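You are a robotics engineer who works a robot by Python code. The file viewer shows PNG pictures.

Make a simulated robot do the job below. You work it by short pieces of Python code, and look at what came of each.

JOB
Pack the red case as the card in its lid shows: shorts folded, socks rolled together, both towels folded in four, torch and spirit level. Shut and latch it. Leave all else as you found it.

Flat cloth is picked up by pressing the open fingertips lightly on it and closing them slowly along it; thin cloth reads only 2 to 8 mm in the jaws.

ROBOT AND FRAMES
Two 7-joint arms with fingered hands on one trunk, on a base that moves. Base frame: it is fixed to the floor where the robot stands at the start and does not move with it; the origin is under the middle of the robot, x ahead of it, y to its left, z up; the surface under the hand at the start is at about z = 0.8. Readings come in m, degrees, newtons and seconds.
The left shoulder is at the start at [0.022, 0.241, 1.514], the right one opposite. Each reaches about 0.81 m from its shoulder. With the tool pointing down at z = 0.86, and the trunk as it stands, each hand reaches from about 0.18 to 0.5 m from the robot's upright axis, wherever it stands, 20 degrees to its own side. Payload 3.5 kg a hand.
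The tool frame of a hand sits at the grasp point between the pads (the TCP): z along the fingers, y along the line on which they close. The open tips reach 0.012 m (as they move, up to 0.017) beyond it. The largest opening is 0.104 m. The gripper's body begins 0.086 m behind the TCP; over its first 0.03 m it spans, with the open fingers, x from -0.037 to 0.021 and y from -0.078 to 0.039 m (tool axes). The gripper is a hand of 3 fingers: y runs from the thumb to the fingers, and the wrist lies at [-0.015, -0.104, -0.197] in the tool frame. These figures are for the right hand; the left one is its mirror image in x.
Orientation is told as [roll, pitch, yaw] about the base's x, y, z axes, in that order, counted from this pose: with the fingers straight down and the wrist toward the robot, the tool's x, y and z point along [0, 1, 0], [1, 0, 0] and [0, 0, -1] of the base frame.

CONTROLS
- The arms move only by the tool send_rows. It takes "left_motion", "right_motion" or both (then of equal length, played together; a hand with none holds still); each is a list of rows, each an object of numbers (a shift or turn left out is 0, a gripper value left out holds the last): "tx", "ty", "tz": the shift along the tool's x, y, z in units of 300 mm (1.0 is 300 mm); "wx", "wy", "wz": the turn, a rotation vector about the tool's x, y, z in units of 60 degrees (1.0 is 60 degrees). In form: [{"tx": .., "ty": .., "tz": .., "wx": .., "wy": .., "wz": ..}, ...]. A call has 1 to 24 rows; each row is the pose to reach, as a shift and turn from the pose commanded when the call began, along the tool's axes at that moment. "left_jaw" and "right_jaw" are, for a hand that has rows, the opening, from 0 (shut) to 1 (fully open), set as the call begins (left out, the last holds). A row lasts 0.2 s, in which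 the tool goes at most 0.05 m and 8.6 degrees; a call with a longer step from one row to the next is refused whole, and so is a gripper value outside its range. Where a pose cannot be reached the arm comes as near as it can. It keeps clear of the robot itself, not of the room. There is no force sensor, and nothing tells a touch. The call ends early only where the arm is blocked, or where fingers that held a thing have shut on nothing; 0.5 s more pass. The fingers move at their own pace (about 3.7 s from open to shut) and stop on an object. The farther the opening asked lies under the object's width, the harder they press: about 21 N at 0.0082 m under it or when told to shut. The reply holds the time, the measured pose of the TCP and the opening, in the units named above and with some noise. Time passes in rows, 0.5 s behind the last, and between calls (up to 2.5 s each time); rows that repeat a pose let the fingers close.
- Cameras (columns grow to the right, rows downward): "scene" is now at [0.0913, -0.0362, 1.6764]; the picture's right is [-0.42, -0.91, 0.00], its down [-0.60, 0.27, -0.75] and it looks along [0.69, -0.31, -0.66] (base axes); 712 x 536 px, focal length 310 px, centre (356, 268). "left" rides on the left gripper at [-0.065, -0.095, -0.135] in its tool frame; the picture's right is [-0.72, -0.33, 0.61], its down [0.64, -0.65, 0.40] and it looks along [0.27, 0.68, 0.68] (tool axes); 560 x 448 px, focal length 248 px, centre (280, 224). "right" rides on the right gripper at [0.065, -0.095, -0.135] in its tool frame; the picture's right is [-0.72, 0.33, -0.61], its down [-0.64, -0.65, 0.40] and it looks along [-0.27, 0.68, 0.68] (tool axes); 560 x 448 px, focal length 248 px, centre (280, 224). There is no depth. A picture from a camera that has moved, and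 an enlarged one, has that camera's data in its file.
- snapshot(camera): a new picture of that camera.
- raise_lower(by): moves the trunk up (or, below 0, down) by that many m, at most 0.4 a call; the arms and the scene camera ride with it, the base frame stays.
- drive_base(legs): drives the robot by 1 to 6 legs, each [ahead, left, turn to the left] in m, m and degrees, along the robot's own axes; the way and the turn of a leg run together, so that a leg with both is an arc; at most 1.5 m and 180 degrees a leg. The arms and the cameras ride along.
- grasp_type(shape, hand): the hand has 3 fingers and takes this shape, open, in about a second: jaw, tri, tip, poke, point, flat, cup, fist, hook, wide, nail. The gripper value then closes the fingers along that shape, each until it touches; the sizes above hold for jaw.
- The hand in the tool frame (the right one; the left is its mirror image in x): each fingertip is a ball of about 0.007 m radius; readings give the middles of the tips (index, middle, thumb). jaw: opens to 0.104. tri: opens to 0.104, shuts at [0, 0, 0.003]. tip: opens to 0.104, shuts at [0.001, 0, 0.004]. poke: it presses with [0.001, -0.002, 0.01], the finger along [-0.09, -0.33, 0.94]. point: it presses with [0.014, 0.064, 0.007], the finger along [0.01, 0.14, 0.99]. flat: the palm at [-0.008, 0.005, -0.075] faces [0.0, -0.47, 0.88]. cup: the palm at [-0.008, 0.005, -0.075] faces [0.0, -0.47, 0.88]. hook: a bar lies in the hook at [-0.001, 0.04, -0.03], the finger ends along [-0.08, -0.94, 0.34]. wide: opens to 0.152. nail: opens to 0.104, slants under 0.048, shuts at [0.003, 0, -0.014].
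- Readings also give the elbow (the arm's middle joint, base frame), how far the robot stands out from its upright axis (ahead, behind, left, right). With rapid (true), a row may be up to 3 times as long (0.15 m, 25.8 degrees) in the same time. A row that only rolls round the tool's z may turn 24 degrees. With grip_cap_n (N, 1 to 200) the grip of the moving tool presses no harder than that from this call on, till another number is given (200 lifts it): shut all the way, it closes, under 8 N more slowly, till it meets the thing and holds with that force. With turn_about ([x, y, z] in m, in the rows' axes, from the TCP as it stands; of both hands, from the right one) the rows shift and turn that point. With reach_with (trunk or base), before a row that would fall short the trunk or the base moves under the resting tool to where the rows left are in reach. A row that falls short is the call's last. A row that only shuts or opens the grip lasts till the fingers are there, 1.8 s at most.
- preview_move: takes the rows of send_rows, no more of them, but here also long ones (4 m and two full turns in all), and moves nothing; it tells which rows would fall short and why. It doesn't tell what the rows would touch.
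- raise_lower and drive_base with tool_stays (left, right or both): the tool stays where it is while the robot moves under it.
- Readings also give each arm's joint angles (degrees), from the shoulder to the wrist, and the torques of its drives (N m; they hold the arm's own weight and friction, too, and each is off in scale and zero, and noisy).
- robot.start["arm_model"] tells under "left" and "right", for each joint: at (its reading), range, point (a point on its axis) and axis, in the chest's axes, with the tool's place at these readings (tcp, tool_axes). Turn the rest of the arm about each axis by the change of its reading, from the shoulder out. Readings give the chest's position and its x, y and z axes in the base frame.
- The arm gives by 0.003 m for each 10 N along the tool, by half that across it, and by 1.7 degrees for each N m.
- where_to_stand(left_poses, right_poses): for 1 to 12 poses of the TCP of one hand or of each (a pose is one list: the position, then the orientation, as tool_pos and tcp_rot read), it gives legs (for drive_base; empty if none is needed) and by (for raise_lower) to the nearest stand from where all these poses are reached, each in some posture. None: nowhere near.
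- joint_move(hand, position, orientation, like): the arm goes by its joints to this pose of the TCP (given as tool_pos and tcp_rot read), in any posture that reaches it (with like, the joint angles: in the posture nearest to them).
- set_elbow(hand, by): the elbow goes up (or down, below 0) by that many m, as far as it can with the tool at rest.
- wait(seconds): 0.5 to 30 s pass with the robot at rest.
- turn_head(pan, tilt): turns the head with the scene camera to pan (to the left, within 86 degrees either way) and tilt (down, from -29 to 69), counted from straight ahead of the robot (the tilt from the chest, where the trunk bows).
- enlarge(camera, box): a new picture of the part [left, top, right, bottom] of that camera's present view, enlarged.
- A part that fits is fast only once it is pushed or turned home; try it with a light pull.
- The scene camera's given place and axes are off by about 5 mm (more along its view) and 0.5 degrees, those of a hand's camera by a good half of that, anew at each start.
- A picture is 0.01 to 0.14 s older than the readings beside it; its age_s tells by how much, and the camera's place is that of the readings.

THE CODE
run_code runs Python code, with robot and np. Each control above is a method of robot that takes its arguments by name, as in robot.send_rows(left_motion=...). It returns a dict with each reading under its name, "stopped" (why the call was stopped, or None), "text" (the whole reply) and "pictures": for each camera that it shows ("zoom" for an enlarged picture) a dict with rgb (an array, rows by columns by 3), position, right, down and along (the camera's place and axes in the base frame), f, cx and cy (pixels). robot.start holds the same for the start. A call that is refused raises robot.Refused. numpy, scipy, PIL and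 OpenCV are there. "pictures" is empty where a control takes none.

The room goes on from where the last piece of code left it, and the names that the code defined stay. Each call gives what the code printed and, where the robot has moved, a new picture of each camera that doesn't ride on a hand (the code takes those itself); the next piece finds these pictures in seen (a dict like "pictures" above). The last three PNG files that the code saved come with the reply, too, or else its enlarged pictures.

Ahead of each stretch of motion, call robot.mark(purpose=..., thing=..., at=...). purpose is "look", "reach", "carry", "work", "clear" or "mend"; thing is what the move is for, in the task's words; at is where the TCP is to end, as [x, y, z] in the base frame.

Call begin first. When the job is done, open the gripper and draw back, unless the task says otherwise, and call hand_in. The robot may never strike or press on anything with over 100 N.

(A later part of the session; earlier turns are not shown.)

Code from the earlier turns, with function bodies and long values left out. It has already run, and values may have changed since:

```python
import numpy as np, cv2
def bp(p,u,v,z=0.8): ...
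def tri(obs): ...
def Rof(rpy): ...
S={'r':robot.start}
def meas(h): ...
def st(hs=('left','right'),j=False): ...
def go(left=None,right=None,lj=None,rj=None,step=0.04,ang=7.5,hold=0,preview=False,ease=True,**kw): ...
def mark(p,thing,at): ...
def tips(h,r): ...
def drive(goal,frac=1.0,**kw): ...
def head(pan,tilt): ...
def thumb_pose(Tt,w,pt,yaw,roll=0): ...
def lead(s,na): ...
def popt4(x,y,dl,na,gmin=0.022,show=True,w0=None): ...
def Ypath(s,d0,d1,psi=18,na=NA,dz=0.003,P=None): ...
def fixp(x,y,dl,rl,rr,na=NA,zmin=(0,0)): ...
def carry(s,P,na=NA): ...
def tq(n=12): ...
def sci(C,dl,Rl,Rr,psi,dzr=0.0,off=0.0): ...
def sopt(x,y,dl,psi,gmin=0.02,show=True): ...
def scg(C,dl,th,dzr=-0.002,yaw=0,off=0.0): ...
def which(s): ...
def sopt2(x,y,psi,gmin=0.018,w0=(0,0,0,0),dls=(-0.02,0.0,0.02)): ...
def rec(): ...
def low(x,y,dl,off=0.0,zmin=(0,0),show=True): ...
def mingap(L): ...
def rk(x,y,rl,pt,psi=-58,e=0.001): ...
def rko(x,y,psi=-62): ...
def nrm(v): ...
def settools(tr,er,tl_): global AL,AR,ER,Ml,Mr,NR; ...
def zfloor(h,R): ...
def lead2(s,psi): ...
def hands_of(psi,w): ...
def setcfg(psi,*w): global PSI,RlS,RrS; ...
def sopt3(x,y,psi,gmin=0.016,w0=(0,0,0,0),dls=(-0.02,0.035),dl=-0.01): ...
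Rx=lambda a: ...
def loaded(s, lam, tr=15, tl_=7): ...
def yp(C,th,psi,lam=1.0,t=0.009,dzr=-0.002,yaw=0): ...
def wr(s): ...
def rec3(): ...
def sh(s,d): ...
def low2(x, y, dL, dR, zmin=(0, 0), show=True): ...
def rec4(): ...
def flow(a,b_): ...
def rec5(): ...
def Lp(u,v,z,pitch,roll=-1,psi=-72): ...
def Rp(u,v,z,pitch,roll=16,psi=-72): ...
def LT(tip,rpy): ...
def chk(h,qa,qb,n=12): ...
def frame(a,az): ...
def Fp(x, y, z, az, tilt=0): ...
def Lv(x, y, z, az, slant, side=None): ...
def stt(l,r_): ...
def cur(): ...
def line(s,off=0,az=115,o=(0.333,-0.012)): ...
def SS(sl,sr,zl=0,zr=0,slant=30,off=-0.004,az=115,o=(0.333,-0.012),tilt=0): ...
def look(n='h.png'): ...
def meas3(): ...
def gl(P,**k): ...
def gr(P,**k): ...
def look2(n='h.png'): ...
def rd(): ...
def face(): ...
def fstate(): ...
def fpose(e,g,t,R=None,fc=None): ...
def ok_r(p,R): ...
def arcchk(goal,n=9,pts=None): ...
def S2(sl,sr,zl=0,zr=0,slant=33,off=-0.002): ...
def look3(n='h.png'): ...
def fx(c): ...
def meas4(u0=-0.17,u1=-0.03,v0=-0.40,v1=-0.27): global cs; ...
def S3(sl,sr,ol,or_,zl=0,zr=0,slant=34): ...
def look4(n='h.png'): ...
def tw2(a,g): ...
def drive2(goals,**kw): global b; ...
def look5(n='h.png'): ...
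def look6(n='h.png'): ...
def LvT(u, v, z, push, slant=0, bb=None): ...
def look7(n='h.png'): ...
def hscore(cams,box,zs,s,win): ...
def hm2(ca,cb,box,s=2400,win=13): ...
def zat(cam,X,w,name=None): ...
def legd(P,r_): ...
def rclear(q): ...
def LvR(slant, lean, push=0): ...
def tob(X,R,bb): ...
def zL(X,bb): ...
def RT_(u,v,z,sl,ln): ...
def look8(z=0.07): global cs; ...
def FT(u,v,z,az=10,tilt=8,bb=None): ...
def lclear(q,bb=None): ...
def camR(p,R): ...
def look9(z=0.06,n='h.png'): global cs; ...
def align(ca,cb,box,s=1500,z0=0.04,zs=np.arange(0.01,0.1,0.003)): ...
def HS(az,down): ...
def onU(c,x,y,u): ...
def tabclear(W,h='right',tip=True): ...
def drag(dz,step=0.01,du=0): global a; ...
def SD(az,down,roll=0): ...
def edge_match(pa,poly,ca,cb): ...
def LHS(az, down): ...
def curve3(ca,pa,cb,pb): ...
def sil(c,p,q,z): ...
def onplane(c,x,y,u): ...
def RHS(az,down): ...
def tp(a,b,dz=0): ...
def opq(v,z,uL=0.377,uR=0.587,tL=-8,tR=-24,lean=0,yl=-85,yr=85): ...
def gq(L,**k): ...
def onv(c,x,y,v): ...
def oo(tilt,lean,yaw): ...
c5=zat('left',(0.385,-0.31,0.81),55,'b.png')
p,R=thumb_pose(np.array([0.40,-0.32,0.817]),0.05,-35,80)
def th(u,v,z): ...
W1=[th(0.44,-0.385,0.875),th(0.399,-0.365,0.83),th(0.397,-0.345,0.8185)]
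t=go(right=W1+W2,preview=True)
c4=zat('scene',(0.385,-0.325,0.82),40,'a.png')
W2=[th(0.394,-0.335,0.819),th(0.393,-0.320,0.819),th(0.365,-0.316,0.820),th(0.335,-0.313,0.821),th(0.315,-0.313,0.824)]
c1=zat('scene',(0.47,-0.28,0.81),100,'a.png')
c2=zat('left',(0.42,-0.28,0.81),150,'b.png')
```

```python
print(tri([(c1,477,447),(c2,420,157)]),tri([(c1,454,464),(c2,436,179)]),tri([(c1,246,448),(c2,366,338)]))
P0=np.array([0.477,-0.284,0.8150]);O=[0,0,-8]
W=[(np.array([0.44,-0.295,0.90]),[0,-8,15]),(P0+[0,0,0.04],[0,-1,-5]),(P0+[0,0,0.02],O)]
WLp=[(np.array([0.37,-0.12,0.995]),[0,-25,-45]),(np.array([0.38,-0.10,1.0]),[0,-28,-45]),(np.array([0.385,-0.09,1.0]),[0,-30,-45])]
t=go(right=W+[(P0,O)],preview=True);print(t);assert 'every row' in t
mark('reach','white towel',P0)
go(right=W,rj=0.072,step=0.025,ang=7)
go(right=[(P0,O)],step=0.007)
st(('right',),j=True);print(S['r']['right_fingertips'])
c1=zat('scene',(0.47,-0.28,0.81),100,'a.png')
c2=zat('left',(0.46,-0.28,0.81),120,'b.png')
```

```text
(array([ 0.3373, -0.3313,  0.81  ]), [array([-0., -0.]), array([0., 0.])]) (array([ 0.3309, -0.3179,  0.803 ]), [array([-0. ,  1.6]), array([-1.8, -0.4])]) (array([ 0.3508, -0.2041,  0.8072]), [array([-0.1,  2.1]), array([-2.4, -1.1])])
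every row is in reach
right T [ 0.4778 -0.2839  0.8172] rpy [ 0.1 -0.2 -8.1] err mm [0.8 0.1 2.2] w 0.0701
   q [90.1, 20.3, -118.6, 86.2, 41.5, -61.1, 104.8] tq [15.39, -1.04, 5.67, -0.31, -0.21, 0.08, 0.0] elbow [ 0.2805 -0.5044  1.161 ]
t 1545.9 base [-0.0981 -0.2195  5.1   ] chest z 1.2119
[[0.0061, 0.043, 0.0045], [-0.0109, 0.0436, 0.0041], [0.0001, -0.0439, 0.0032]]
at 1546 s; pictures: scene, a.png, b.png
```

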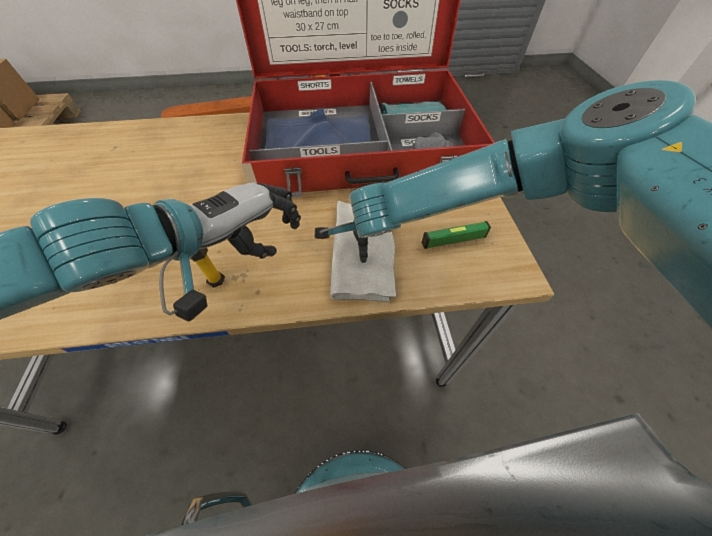

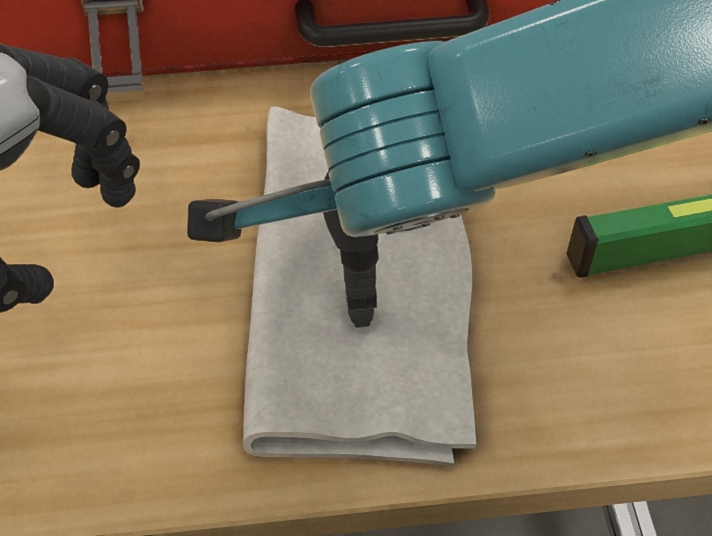

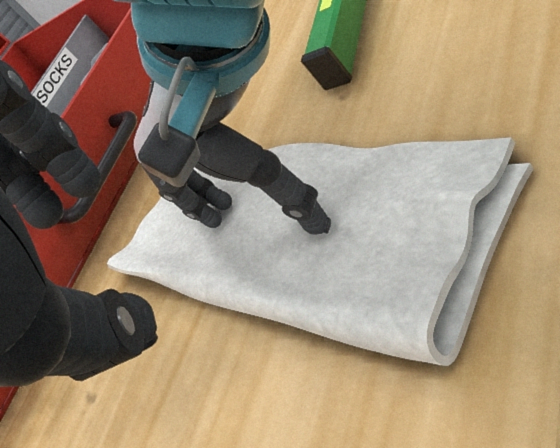

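```python
mark('work','white towel',(0.477,-0.284,0.95))
go(right=[(P0,O)],rj=0.0,hold=15,grip_cap_n=16)
st(('right',),j=True);print(S['r']['right_fingertips'])
c1=zat('scene',(0.47,-0.28,0.81),90,'a.png')
c2=zat('left',(0.46,-0.28,0.81),110,'b.png')
c3=zat('right',(0.477,-0.28,0.82),200,'c.png')
```

```text
right T [ 0.4782 -0.2834  0.8179] rpy [ 0.1 -0.2 -8. ] err mm [1.2 0.6 2.9] w 0.0042
   q [90.2, 20.4, -118.6, 86.2, 41.6, -61.1, 104.7] tq [14.09, -0.05, 4.18, 0.32, 0.12, -0.1, -0.01] elbow [ 0.2805 -0.5044  1.161 ]
t 1552.5 base [-0.0981 -0.2195  5.1   ] chest z 1.2119
[[0.0038, 0.0051, 0.0045], [-0.0093, 0.005, 0.0034], [-0.0008, -0.0165, 0.0028]]
at 1553 s; pictures: scene, a.png, b.png, c.png
```

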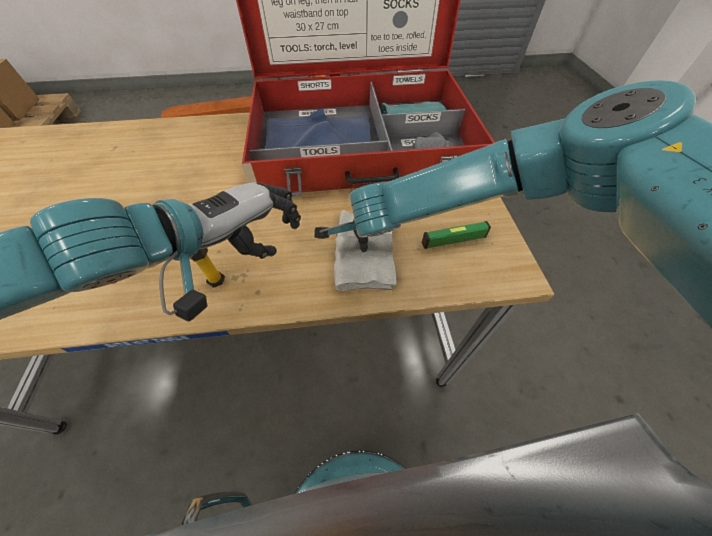

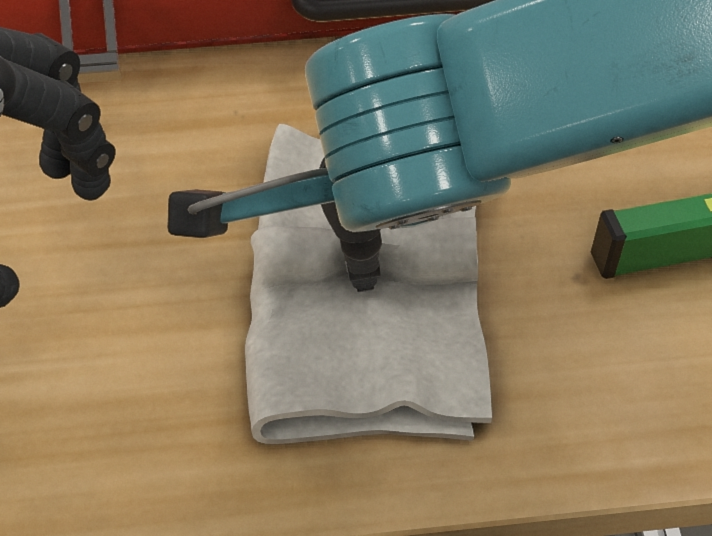

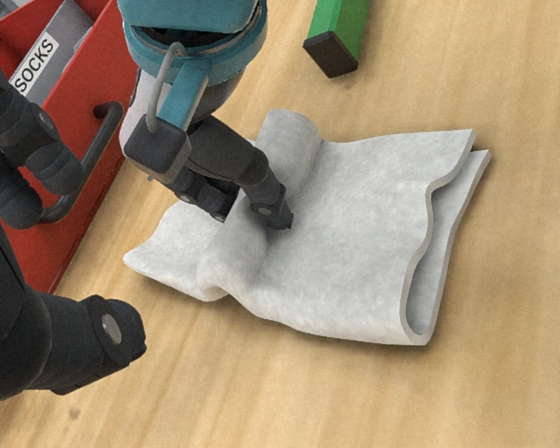

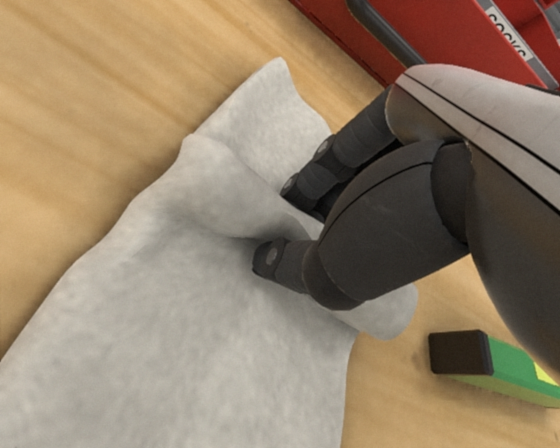

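```python
go(right=[(P0+[0,0,0.04],O),(P0+[0.005,0,0.145],[0,-6,-8])],step=0.012)
st(('right',),j=True);print(S['r']['right_fingertips'])
c1=zat('scene',(0.48,-0.28,0.90),90,'a.png')
c2=zat('left',(0.48,-0.28,0.90),120,'b.png')
c3=zat('right',(0.48,-0.28,0.90),200,'c.png')
```

```text
right T [ 0.4819 -0.2839  0.9601] rpy [ 0.  -5.9 -7.9] err mm [-0.1  0.1  0.1] w 0.0038
   q [106.1, 26.0, -113.5, 101.5, 49.0, -72.5, 101.8] tq [17.45, 0.0, 7.59, -0.96, -0.45, -0.11, 0.04] elbow [ 0.2768 -0.5322  1.242 ]
t 1555.7 base [-0.0981 -0.2195  5.1   ] chest z 1.211
[[0.0038, 0.0051, 0.0045], [-0.0093, 0.005, 0.0034], [-0.0014, -0.0162, 0.003]]
at 1556 s; pictures: scene, a.png, b.png, c.png
```

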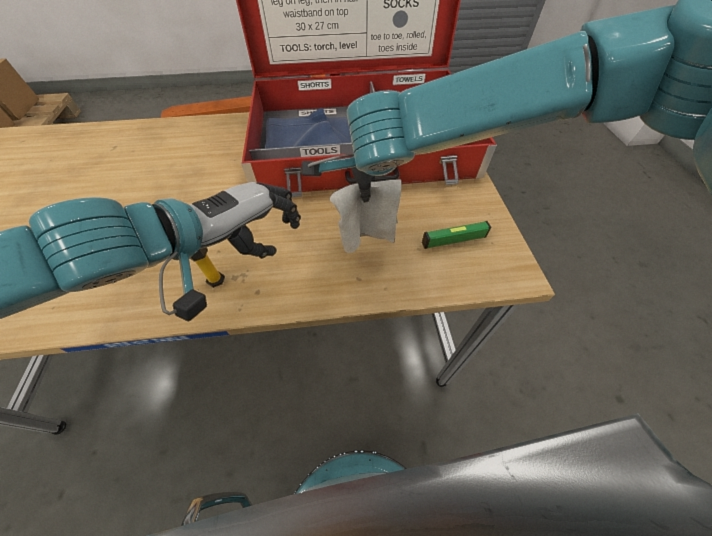

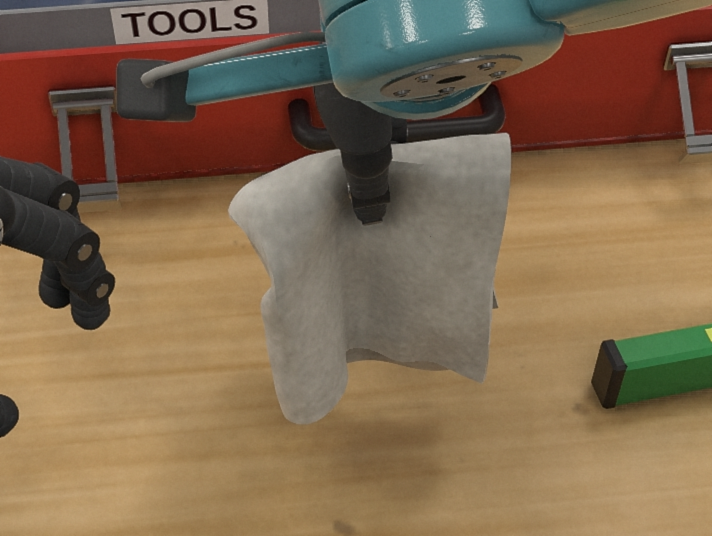

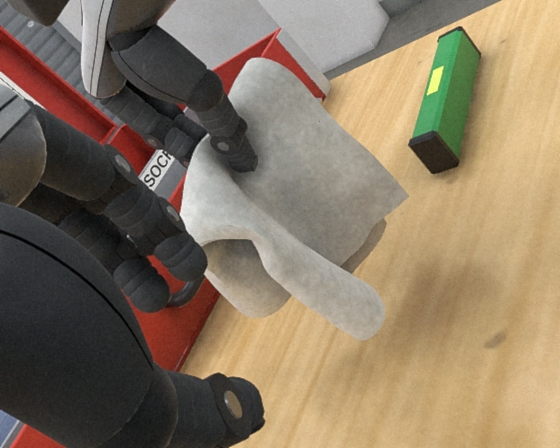

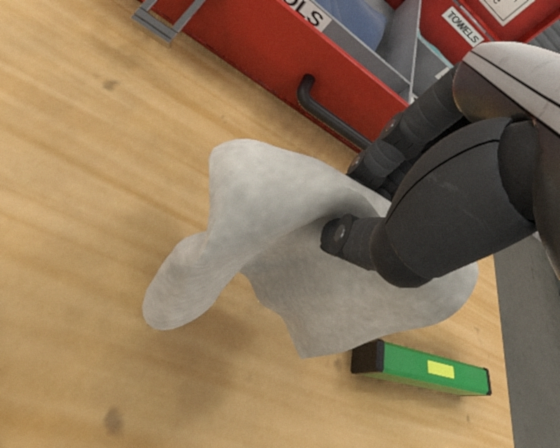

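```python
P=meas('right')[0]
for nme,obs in [('tube end',[(c1,303,423),(c2,368,338),(c3,160,328)]),('open corner',[(c1,484,382),(c2,409,194),(c3,305,357)]),('crease L',[(c1,230,210),(c3,212,152)]),('crease R',[(c1,508,136),(c2,255,60)]),('kink',[(c1,263,300),(c3,185,240)]),('valley',[(c1,347,350),(c3,242,272)])]:
    X,er=tri(obs);print(nme,np.round(X-P,4),[np.round(x) for x in er])
for z in (0.87,0.88,0.89): print(bp(c2,262,317,z)-P, bp(c1,497,307,z)-P)
```

```text
tube end [-0.0433  0.0358 -0.1252] [array([ 1., -2.]), array([ 11., -11.]), array([-10., -13.])]
open corner [-0.0387 -0.0601 -0.1119] [array([2., 0.]), array([-2.,  0.]), array([-1.,  1.])]
crease L [-0.0078  0.0643 -0.0089] [array([-1.,  0.]), array([1., 0.])]
crease R [-0.0114 -0.0627  0.022 ] [array([3., 5.]), array([-4.,  0.])]
kink [-0.0283  0.0516 -0.048 ] [array([ 1., -0.]), array([-2., -0.])]
valley [-0.0106  0.0063 -0.1065] [array([ 6., -4.]), array([-6.,  1.])]
[ 0.0153  0.0524 -0.0901] [-0.0067 -0.0696 -0.0901]
[ 0.0015  0.0596 -0.0801] [-0.0158 -0.0668 -0.0801]
[-0.0124  0.0669 -0.0701] [-0.025  -0.0641 -0.0701]
at 1556 s; pictures: none, as the robot has not moved
```

```python
W=[(np.array([0.51,-0.33,1.04]),[0,-14,-9]),(np.array([0.59,-0.48,1.07]),[0,-25,-12])]
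t=go(right=W,preview=True);print(t);assert 'every row' in t
mark('carry','white towel',(0.945,-0.50,0.85))
go(right=W,step=0.02,ang=4.5)
stand3=(0.175,-0.30,18)
drive(stand3)
head(-28,42)
st(j=True)
c1=zat('scene',(0.95,-0.48,0.92),90,'a.png')
c3=zat('right',meas('right')[0]+[0.03,0,-0.08],220,'c.png')
```

```text
every row is in reach
left T [ 0.6067 -0.1193  0.99  ] rpy [  0.3 -24.8 -32.6] err mm [0. 0. 0.] w 0.0357
right T [ 0.9061 -0.3999  1.0695] rpy [  0.  -24.8   0.5] err mm [0. 0. 0.] w 0.0032
t 1562.4 base [ 0.1747 -0.2994 18.    ] chest z 1.2117
left T [ 0.6066 -0.1192  0.9903] rpy [  0.3 -24.9 -32.6] err mm [-0.1  0.1  0.3] w 0.0357
   q [71.4, 47.2, -78.6, 125.6, 35.3, -40.2, 41.7] tq [9.9, 1.51, 5.52, 1.83, -0.26, 0.62, 0.03] elbow [0.2936 0.2098 1.117 ]
right T [ 0.9061 -0.3999  1.07  ] rpy [  0.  -24.8   0.5] err mm [0.  0.  0.5] w 0.0032
   q [116.1, 49.5, -117.5, 97.1, 35.6, -57.9, 89.3] tq [16.76, -3.3, 8.36, -1.31, -0.5, 0.03, 0.04] elbow [ 0.5738 -0.6417  1.267 ]
t 1563.7 base [ 0.1751 -0.2995 18.    ] chest z 1.2118
at 1564 s; pictures: scene, a.png, c.png
```

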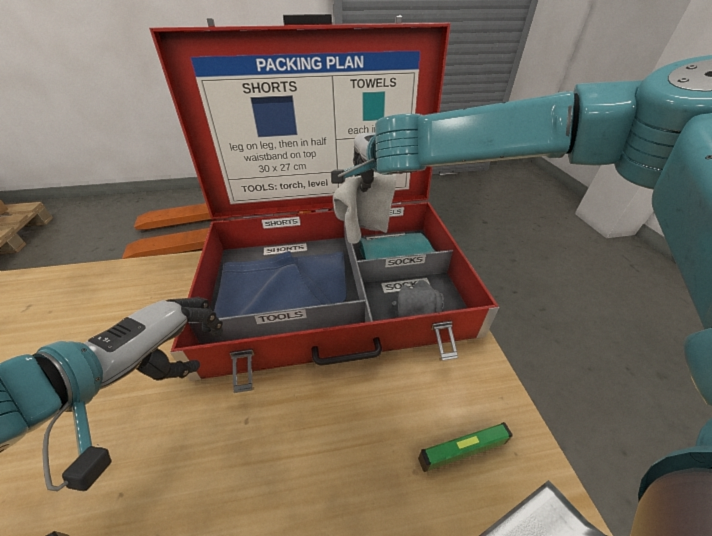

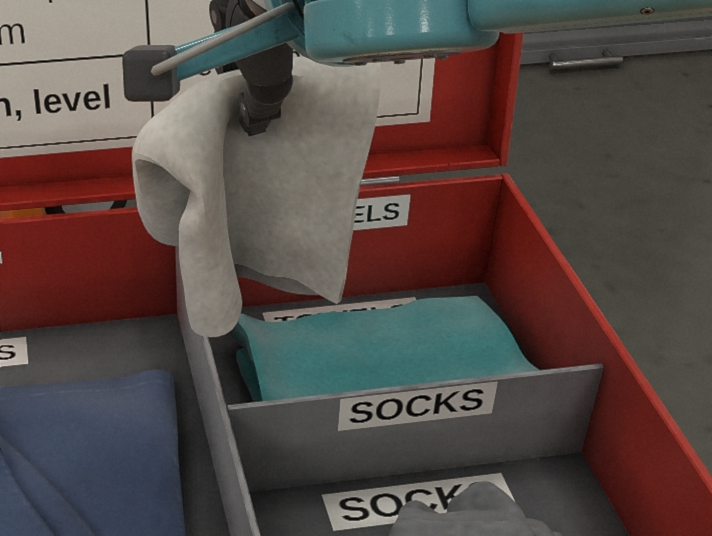

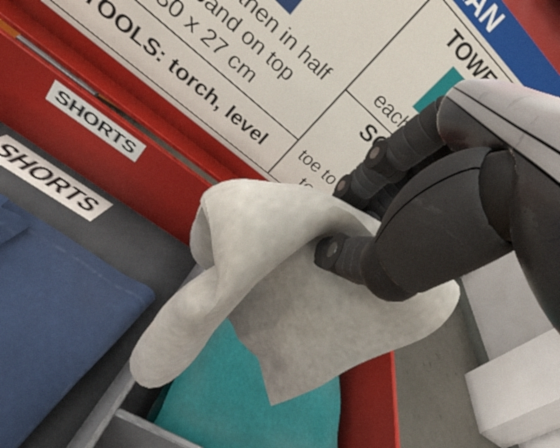

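```python
P=meas('right')[0]
for nme,obs in [('tube end',[(c1,213,337),(c3,146,386)]),('open corner',[(c1,339,303),(c3,273,404)]),('crease L',[(c1,135,157),(c3,204,207)]),('far leg tube',[(c1,165,246),(c3,205,268)]),('valley',[(c1,237,265),(c3,230,318)])]:
    X,er=tri(obs);print(nme,np.round(X-P,4),[np.round(x) for x in er])
print('divider R',bp(c1,603,366,0.882),'divider L',bp(c1,229,406,0.882),'rim corner',bp(c1,505,175,0.90))
print('teal',bp(c1,478,297,0.828),bp(c1,242,315,0.835),bp(c1,537,368,0.82),bp(c1,260,398,0.828),bp(c1,360,312,0.828))
c2=zat('left',P+[0.0,0,-0.07],70,'b.png')
c4=zat('scene',P+[0.0,0,-0.06],50,'a.png')
```

```text
tube end [-0.0372  0.023  -0.1288] [array([ 5., -1.]), array([-5., -2.])]
open corner [-0.016  -0.0539 -0.1282] [array([ 3., -3.]), array([-4.,  0.])]
crease L [-0.0243  0.0612 -0.0205] [array([4., 1.]), array([-2., -4.])]
far leg tube [ 0.0215  0.0387 -0.1042] [array([10., -2.]), array([-8., -4.])]
valley [ 0.0065  0.0025 -0.1115] [array([ 4., -2.]), array([-4., -1.])]
divider R [ 0.8763 -0.6207  0.882 ] divider L [ 0.8761 -0.3847  0.882 ] rim corner [ 1.0791 -0.6239  0.9   ]
teal [ 1.0303 -0.5979  0.828 ] [ 1.0271 -0.4195  0.835 ] [ 0.9525 -0.6167  0.82  ] [ 0.9426 -0.4171  0.828 ] [ 1.0262 -0.5069  0.828 ]
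at 1565 s; pictures: b.png, a.png
```

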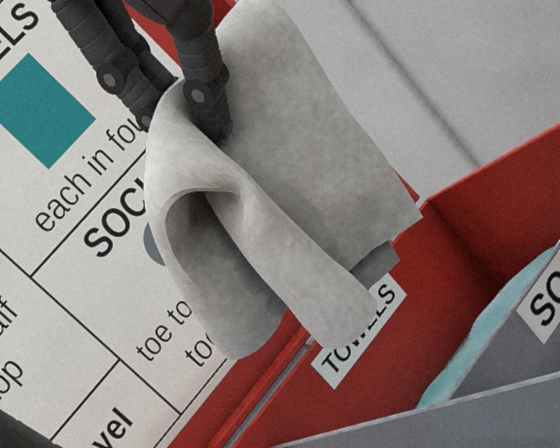

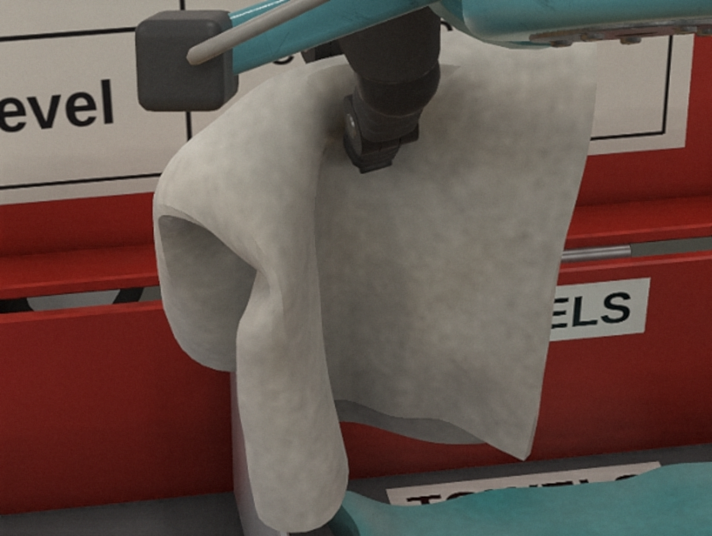

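```python
def ro(pt,roll,yaw=0): return Rx(roll)@Rof([0,pt,yaw])
W=[(np.array([0.99,-0.455,1.045]),ro(-32,-10)),(np.array([1.043,-0.48,0.99]),ro(-38,-18))]
t=go(right=W,preview=True);print(t);assert 'every row' in t
go(right=W,step=0.018,ang=4)
st(('right',),j=True)
P=meas('right')[0]
c1=zat('scene',P+[-0.02,0,-0.07],55,'a.png')
c2=zat('left',P+[0.0,0,-0.06],55,'b.png')
c3=zat('right',P+[0.0,0,-0.08],220,'c.png')
```

```text
every row is in reach
right T [ 1.0433 -0.4798  0.9903] rpy [-22.1 -35.7  13.4] err mm [0.3 0.2 0.3] w 0.0032
   q [95.7, 36.3, -119.2, 52.6, 8.7, -34.7, 93.4] tq [19.9, -0.41, 5.75, -2.26, -0.36, -0.25, 0.07] elbow [ 0.6043 -0.5735  1.188 ]
t 1567.7 base [ 0.1751 -0.2995 18.    ] chest z 1.2109
at 1568 s; pictures: scene, a.png, b.png, c.png
```

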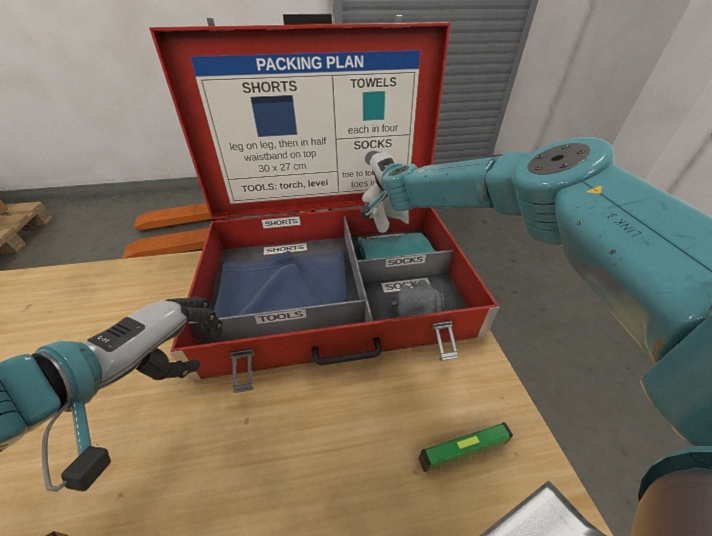

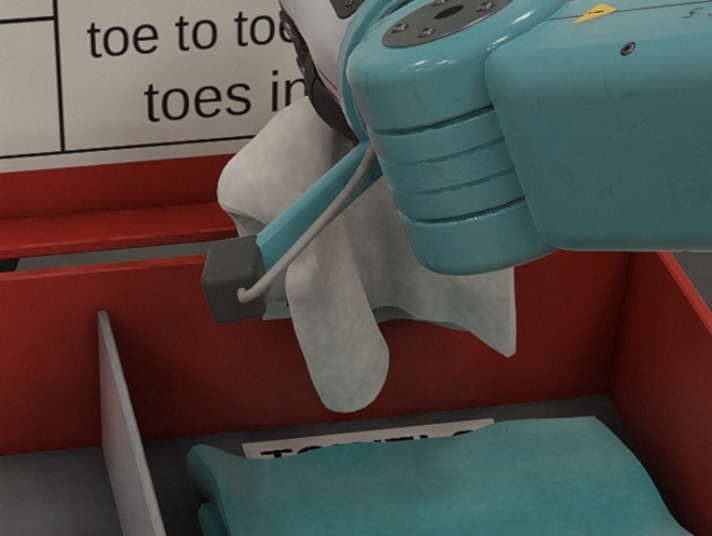

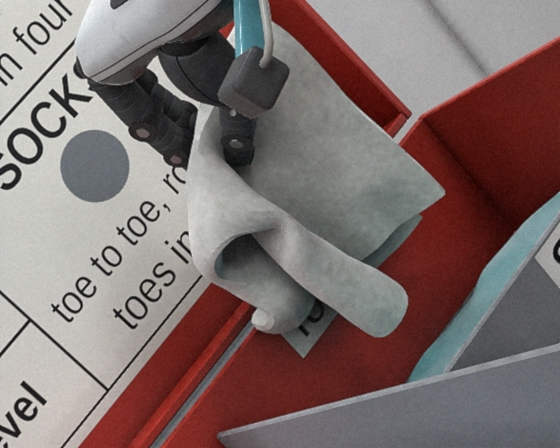

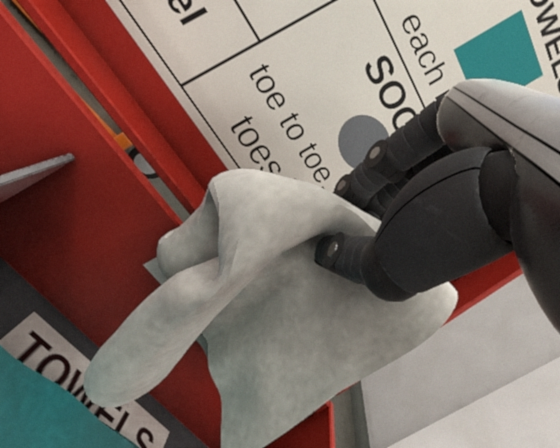

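```python
for nme,obs in [('tube end',[(c1,348,412),(c2,388,335),(c3,100,402)]),('open corner',[(c1,510,357),(c2,444,197)]),('crease L',[(c1,222,205),(c2,216,262),(c3,210,190)]),('far leg tube',[(c2,262,325),(c3,160,252)]),('valley',[(c1,385,320),(c2,352,262),(c3,203,333)])]:
    X,er=tri(obs);print(nme,np.round(X,4),np.round(X-P,4),[np.round(x) for x in er])
```

```text
tube end [ 1.0258 -0.4814  0.8493] [-0.0174 -0.0016 -0.141 ] [array([ 1., -3.]), array([11., -8.]), array([ -5., -14.])]
open corner [ 1.01   -0.5459  0.88  ] [-0.0333 -0.0661 -0.1103] [array([-0., -0.]), array([ 0., -0.])]
crease L [ 1.0283 -0.4258  0.9518] [-0.0149  0.0541 -0.0385] [array([4., 3.]), array([-3.,  0.]), array([-0., -1.])]
far leg tube [ 1.0567 -0.4425  0.8996] [ 0.0135  0.0374 -0.0907] [array([ 8., -2.]), array([ 2., -9.])]
valley [ 1.0465 -0.4991  0.8858] [ 0.0032 -0.0193 -0.1045] [array([ -2., -12.]), array([0., 3.]), array([-4.,  9.])]
at 1568 s; pictures: none, as the robot has not moved
```

```python
W=[(np.array([1.046,-0.464,0.975]),ro(-38,-18)),(np.array([1.038,-0.478,0.955]),ro(-37,-14)),(np.array([1.015,-0.497,0.938]),ro(-34,-8)),(np.array([0.992,-0.508,0.922]),ro(-30,-4))]
t=go(right=W,preview=True);print(t);assert 'every row' in t
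go(right=W,step=0.008,ang=2.5)
st(('right',),j=True)
P=meas('right')[0]
c1=zat('scene',P+[0.0,0,-0.06],55,'a.png')
c2=zat('left',P+[0.01,0,-0.04],55,'b.png')
c3=zat('right',P+[0.02,0,-0.06],220,'c.png')
```

```text
every row is in reach
right T [ 0.9919 -0.5076  0.922 ] rpy [ -4.4 -29.8   2.2] err mm [-0.1  0.4  0. ] w 0.0032
   q [90.5, 47.2, -115.3, 64.6, 7.3, -32.4, 104.1] tq [18.49, 1.39, 6.21, -1.32, -0.17, -0.16, -0.02] elbow [ 0.5837 -0.6284  1.172 ]
t 1571.8 base [ 0.1751 -0.2995 18.    ] chest z 1.2124
at 1572 s; pictures: scene, a.png, b.png, c.png
```

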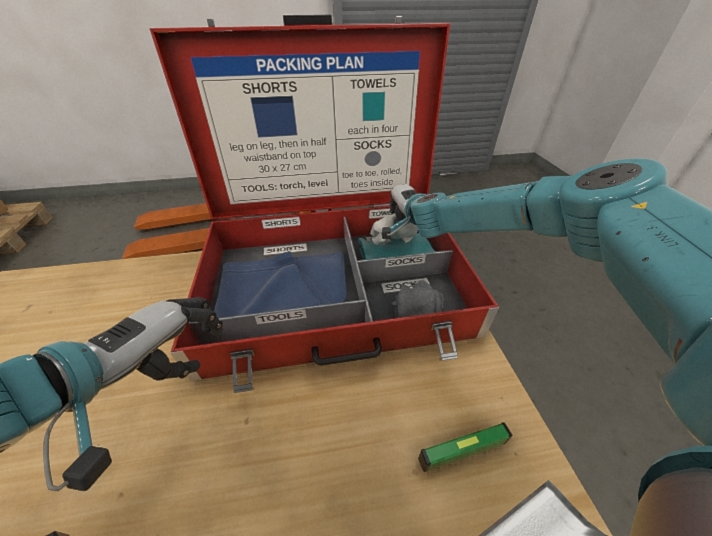

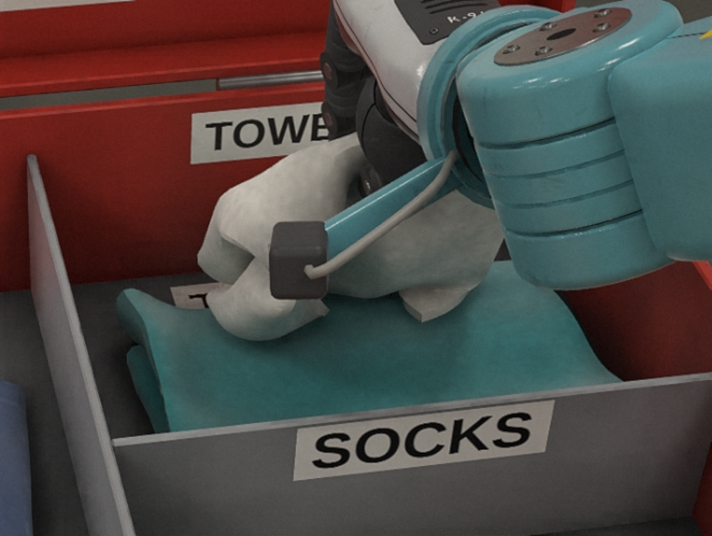

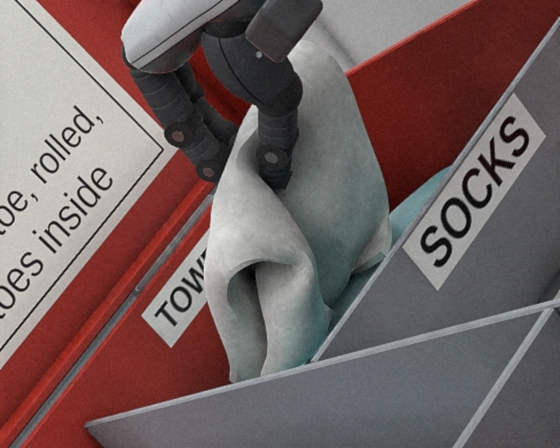

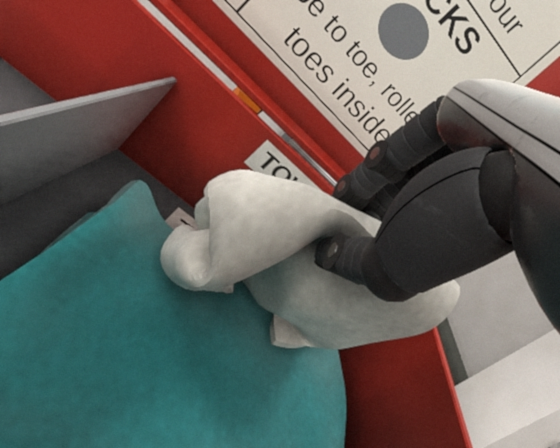

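```python
mark('mend','white towel',(1.058,-0.485,0.975))
W=[(np.array([1.005,-0.50,0.965]),ro(-34,-4)),(np.array([1.035,-0.492,0.985]),ro(-42,-5)),(np.array([1.060,-0.487,0.978]),ro(-48,-6))]
t=go(right=W,preview=True);print(t);assert 'every row' in t
go(right=W,step=0.012,ang=3.5)
st(('right',),j=True)
P=meas('right')[0]
c1=zat('scene',P+[-0.02,0,-0.07],55,'a.png')
c2=zat('left',P+[0.0,0,-0.06],55,'b.png')
c3=zat('right',P+[0.0,0,-0.08],220,'c.png')
```

```text
every row is in reach
right T [ 1.0603 -0.4874  0.9786] rpy [ -9.  -47.7   6.5] err mm [ 0.3 -0.4  0.6] w 0.0021
   q [83.5, 36.1, -105.1, 42.3, -24.9, -29.9, 124.9] tq [19.53, 1.33, 5.2, -1.74, -0.25, -0.51, 0.08] elbow [ 0.5972 -0.573   1.141 ]
t 1574.7 base [ 0.1751 -0.2996 18.    ] chest z 1.2118
at 1575 s; pictures: scene, a.png, b.png, c.png
```

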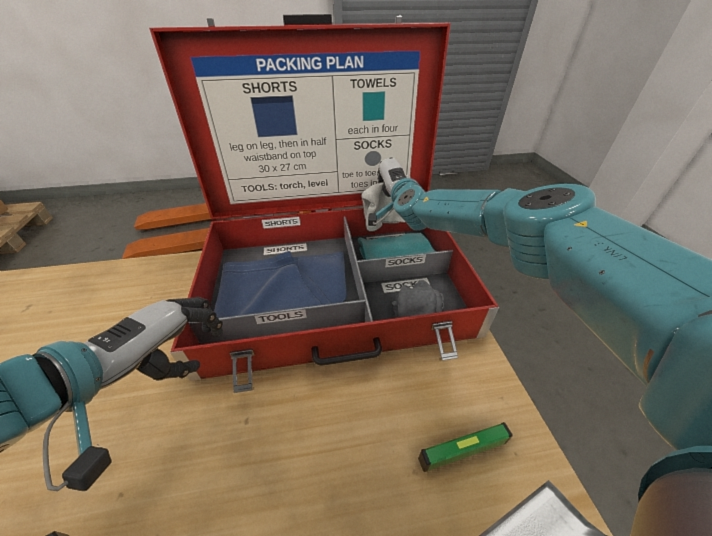

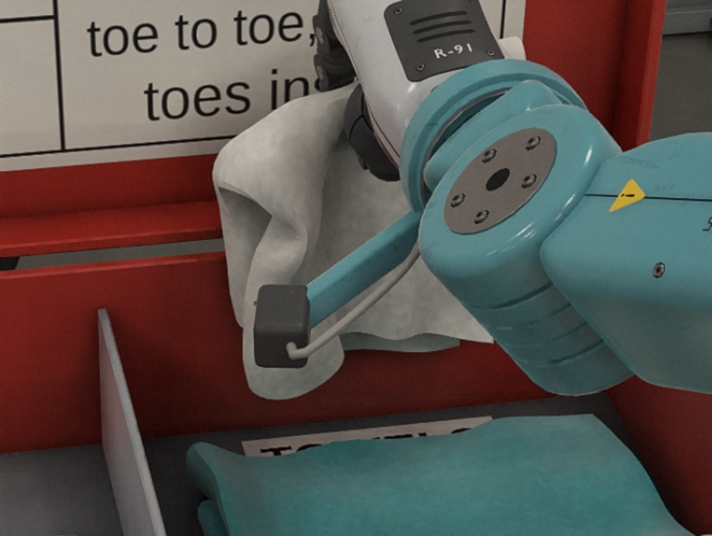

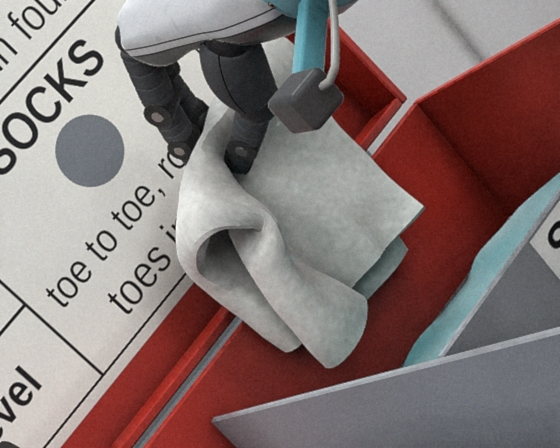

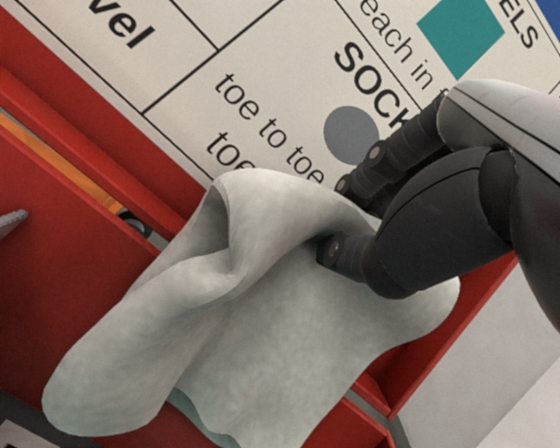

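```python
for nme,obs in [('tube end',[(c1,283,399),(c2,333,367),(c3,70,430)]),('open corner',[(c1,493,343),(c2,424,208)]),('inner corner',[(c1,458,347),(c2,408,247)]),('crease L',[(c1,215,172),(c2,197,262),(c3,213,184)]),('far leg tube',[(c1,240,325),(c2,290,351)]),('valley',[(c1,345,335),(c2,352,288),(c3,175,387)])]:
    X,er=tri(obs);print(nme,np.round(X,4),np.round(X-P,4),round(np.linalg.norm(X-P),3),[np.round(x) for x in er])
print(S['r']['right_fingertips'])
```

```text
tube end [ 1.0502 -0.4558  0.8423] [-0.01    0.0317 -0.1363] 0.14 [array([-4., -5.]), array([18., -6.]), array([ -1., -21.])]
open corner [ 1.0363 -0.5478  0.8684] [-0.024  -0.0604 -0.1102] 0.128 [array([0., 0.]), array([-0.,  0.])]
inner corner [ 1.0574 -0.5389  0.8538] [-0.0029 -0.0514 -0.1248] 0.135 [array([-0., -1.]), array([ 1., -0.])]
crease L [ 1.0557 -0.4275  0.9492] [-0.0046  0.0599 -0.0294] 0.067 [array([3., 6.]), array([-8., -1.]), array([-0.,  3.])]
far leg tube [ 1.0661 -0.4406  0.8697] [ 0.0058  0.0468 -0.1089] 0.119 [array([0., 0.]), array([-0.,  0.])]
valley [ 1.0513 -0.485   0.87  ] [-0.009   0.0025 -0.1086] 0.109 [array([ 1., -1.]), array([-5.,  2.]), array([-0.,  8.])]
[[0.0096, 0.0048, 0.0045], [-0.0099, 0.007, 0.0057], [0.0004, -0.014, 0.003]]
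at 1575 s; pictures: none, as the robot has not moved
```

```python
mark('carry','white towel',(0.94,-0.505,0.857))
W=[(np.array([1.043,-0.489,0.963]),ro(-47,-5)),(np.array([1.005,-0.495,0.950]),ro(-44,-3)),(np.array([0.972,-0.501,0.935]),ro(-39,-1)),(np.array([0.948,-0.505,0.914]),ro(-32,0))]
t=go(right=W,preview=True);print(t);assert 'every row' in t
go(right=W,step=0.011,ang=2.5)
st(('right',),j=True)
P=meas('right')[0]
c1=zat('scene',P+[0.03,0,-0.05],55,'a.png')
c2=zat('left',P+[0.03,0,-0.03],55,'b.png')
c3=zat('right',P+[0.04,0,-0.05],220,'c.png')
```

```text
every row is in reach
right T [ 0.948  -0.5044  0.9143] rpy [  0.3 -31.9  -0.1] err mm [0.  0.6 0.3] w 0.0015
   q [87.3, 55.3, -111.7, 79.9, -3.0, -40.3, 112.5] tq [16.11, 1.69, 6.7, -0.79, -0.29, -0.22, 0.01] elbow [ 0.5617 -0.6657  1.167 ]
t 1578.2 base [ 0.1751 -0.2995 18.    ] chest z 1.2123
at 1578 s; pictures: scene, a.png, b.png, c.png
```

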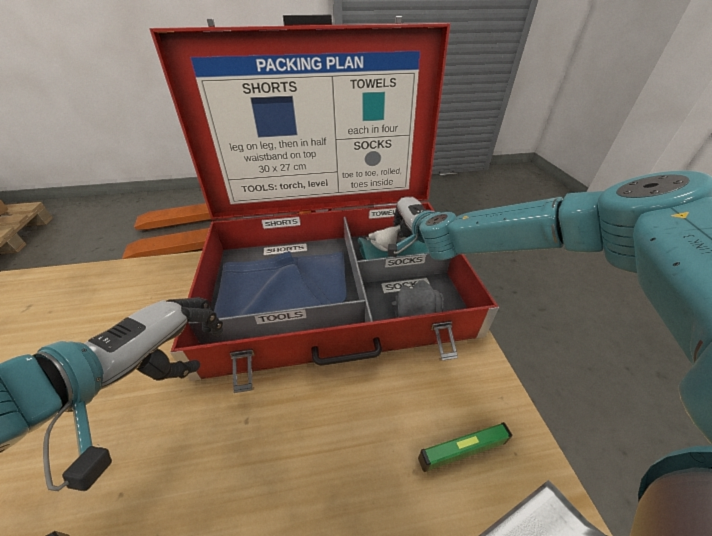

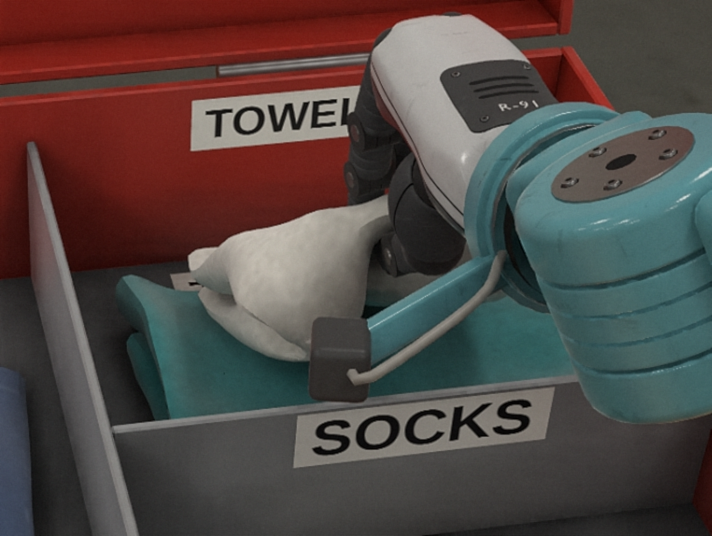

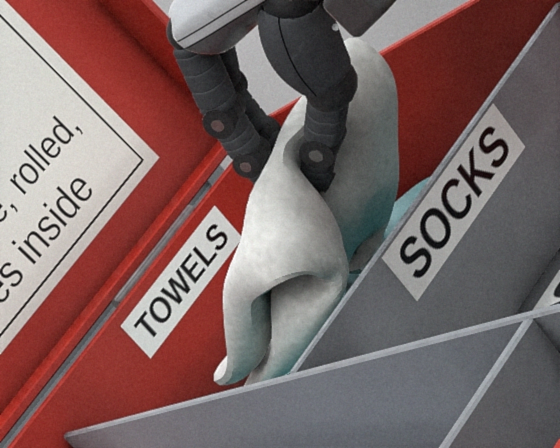

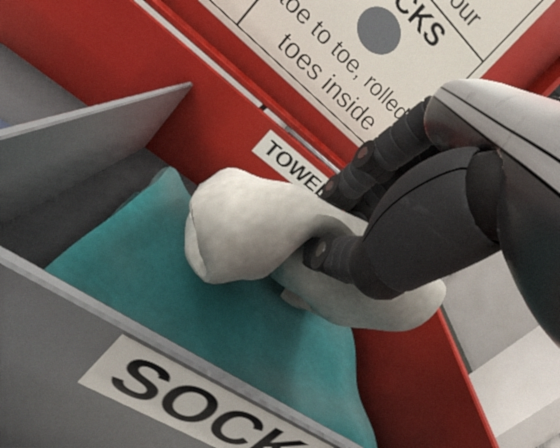

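```python
X=np.array([1.0,-0.53,0.84])
c2=zat('left',X,28,'b.png')
c3=zat('right',X,70,'c.png')
c1=zat('scene',X,30,'a.png')
```

```text
at 1578 s; pictures: b.png, c.png, a.png
```

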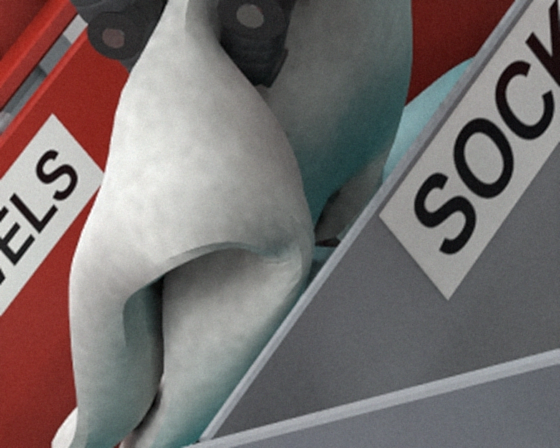

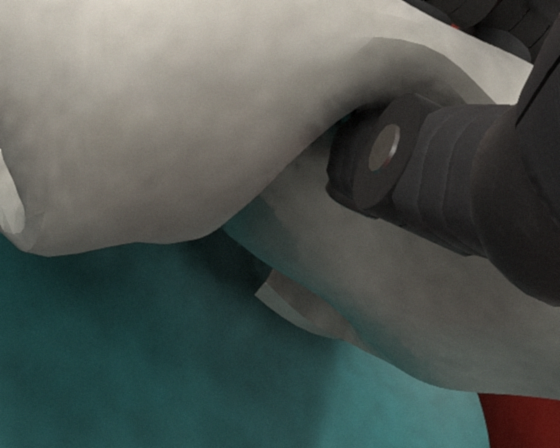

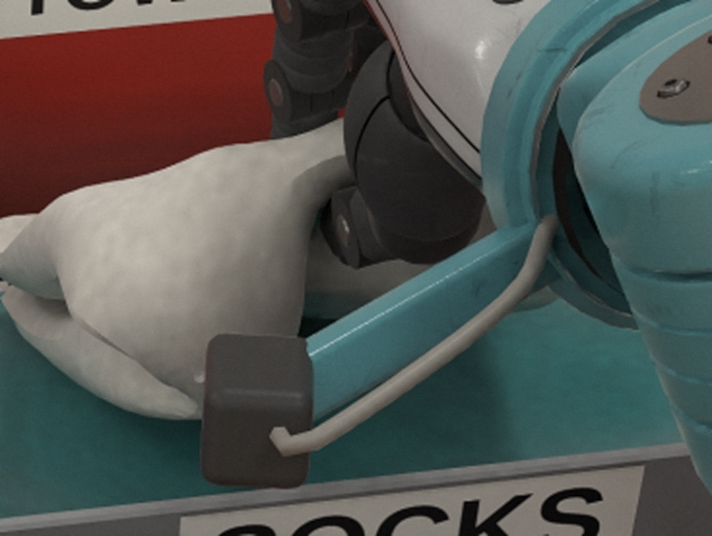

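```python
print(tri([(c2,316,243),(c3,255,294)]))
for z in (0.825,0.832): print(bp(c3,255,294,z),bp(c3,335,340,z),bp(c1,555,300,z))
c1=zat('scene',P+[0.03,0,-0.05],55)
c2=zat('left',P+[0.03,0,-0.03],55)
c3=zat('right',P+[0.04,0,-0.05],220)
print('far tube end',tri([(c1,190,257),(c2,216,378)]))
print('crease L',tri([(c1,305,358),(c2,343,282),(c3,205,280)]))
print('crease R',tri([(c2,357,38),(c3,443,290)]))
```

```text
(array([ 0.9868, -0.5288,  0.8337]), [array([11.7, -2.1]), array([ -0.3, -14.8])])
[ 0.9937 -0.5349  0.825 ] [ 0.9962 -0.5597  0.825 ] [ 1.0015 -0.5806  0.825 ]
[ 0.985  -0.5307  0.832 ] [ 0.9874 -0.5544  0.832 ] [ 0.9928 -0.5768  0.832 ]
far tube end (array([ 1.0197, -0.4419,  0.8484]), [array([1. , 1.2]), array([-1.3,  0.1])])
crease L (array([ 0.927 , -0.4704,  0.8628]), [array([2.5, 0.3]), array([-1.4,  0.3]), array([-1.5, -0.2])])
crease R (array([ 0.9243, -0.5595,  0.9334]), [array([-4.5,  1.7]), array([1.5, 4.5])])
at 1578 s; pictures: 3297_zoom.png, 3299_zoom.png, 3301_zoom.png
```

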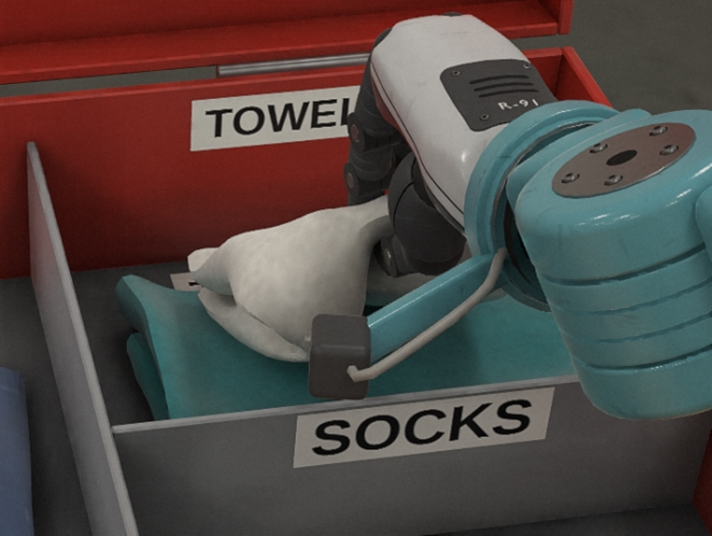

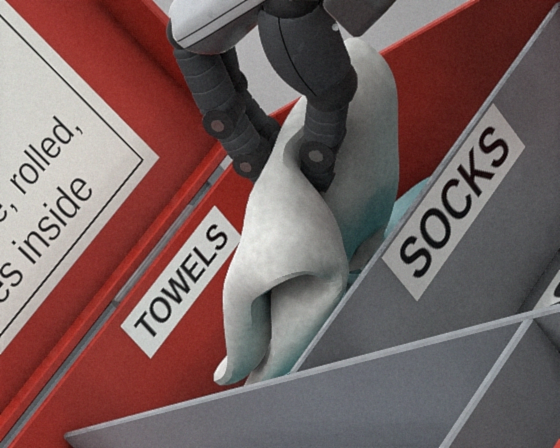

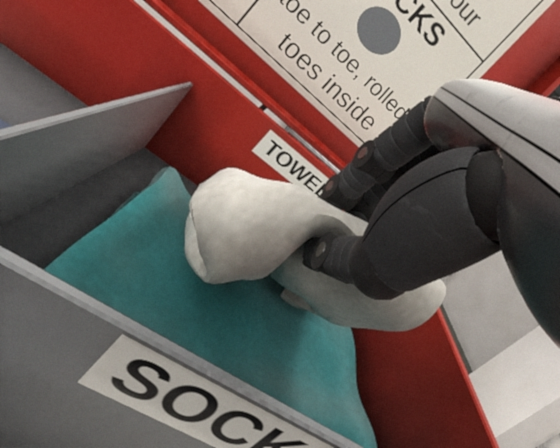

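```python
mark('mend','white towel corner',(0.925,-0.482,0.932))
W=[(np.array([0.938,-0.495,0.928]),ro(-35,-3,-5)),(np.array([0.922,-0.482,0.932]),ro(-38,-3,-10))]
t=go(right=W,preview=True);print(t);assert 'every row' in t
go(right=W,step=0.008,ang=2.5)
st(('right',),j=True)
P=meas('right')[0]
c1=zat('scene',np.array([0.98,-0.5,0.86]),55,'a.png')
c2=zat('left',np.array([0.98,-0.5,0.87]),55,'b.png')
c3=zat('right',np.array([0.98,-0.5,0.86]),200,'c.png')
```

```text
every row is in reach
right T [ 0.9222 -0.4818  0.9322] rpy [ -3.5 -38.4  -7.8] err mm [0.2 0.2 0.2] w 0.0
   q [87.0, 51.5, -111.8, 89.7, -3.5, -65.7, 113.4] tq [15.61, 1.89, 7.23, 0.01, -0.54, -0.29, 0.02] elbow [ 0.5714 -0.6483  1.163 ]
t 1580.1 base [ 0.1751 -0.2995 18.    ] chest z 1.212
at 1580 s; pictures: scene, a.png, b.png, c.png
```

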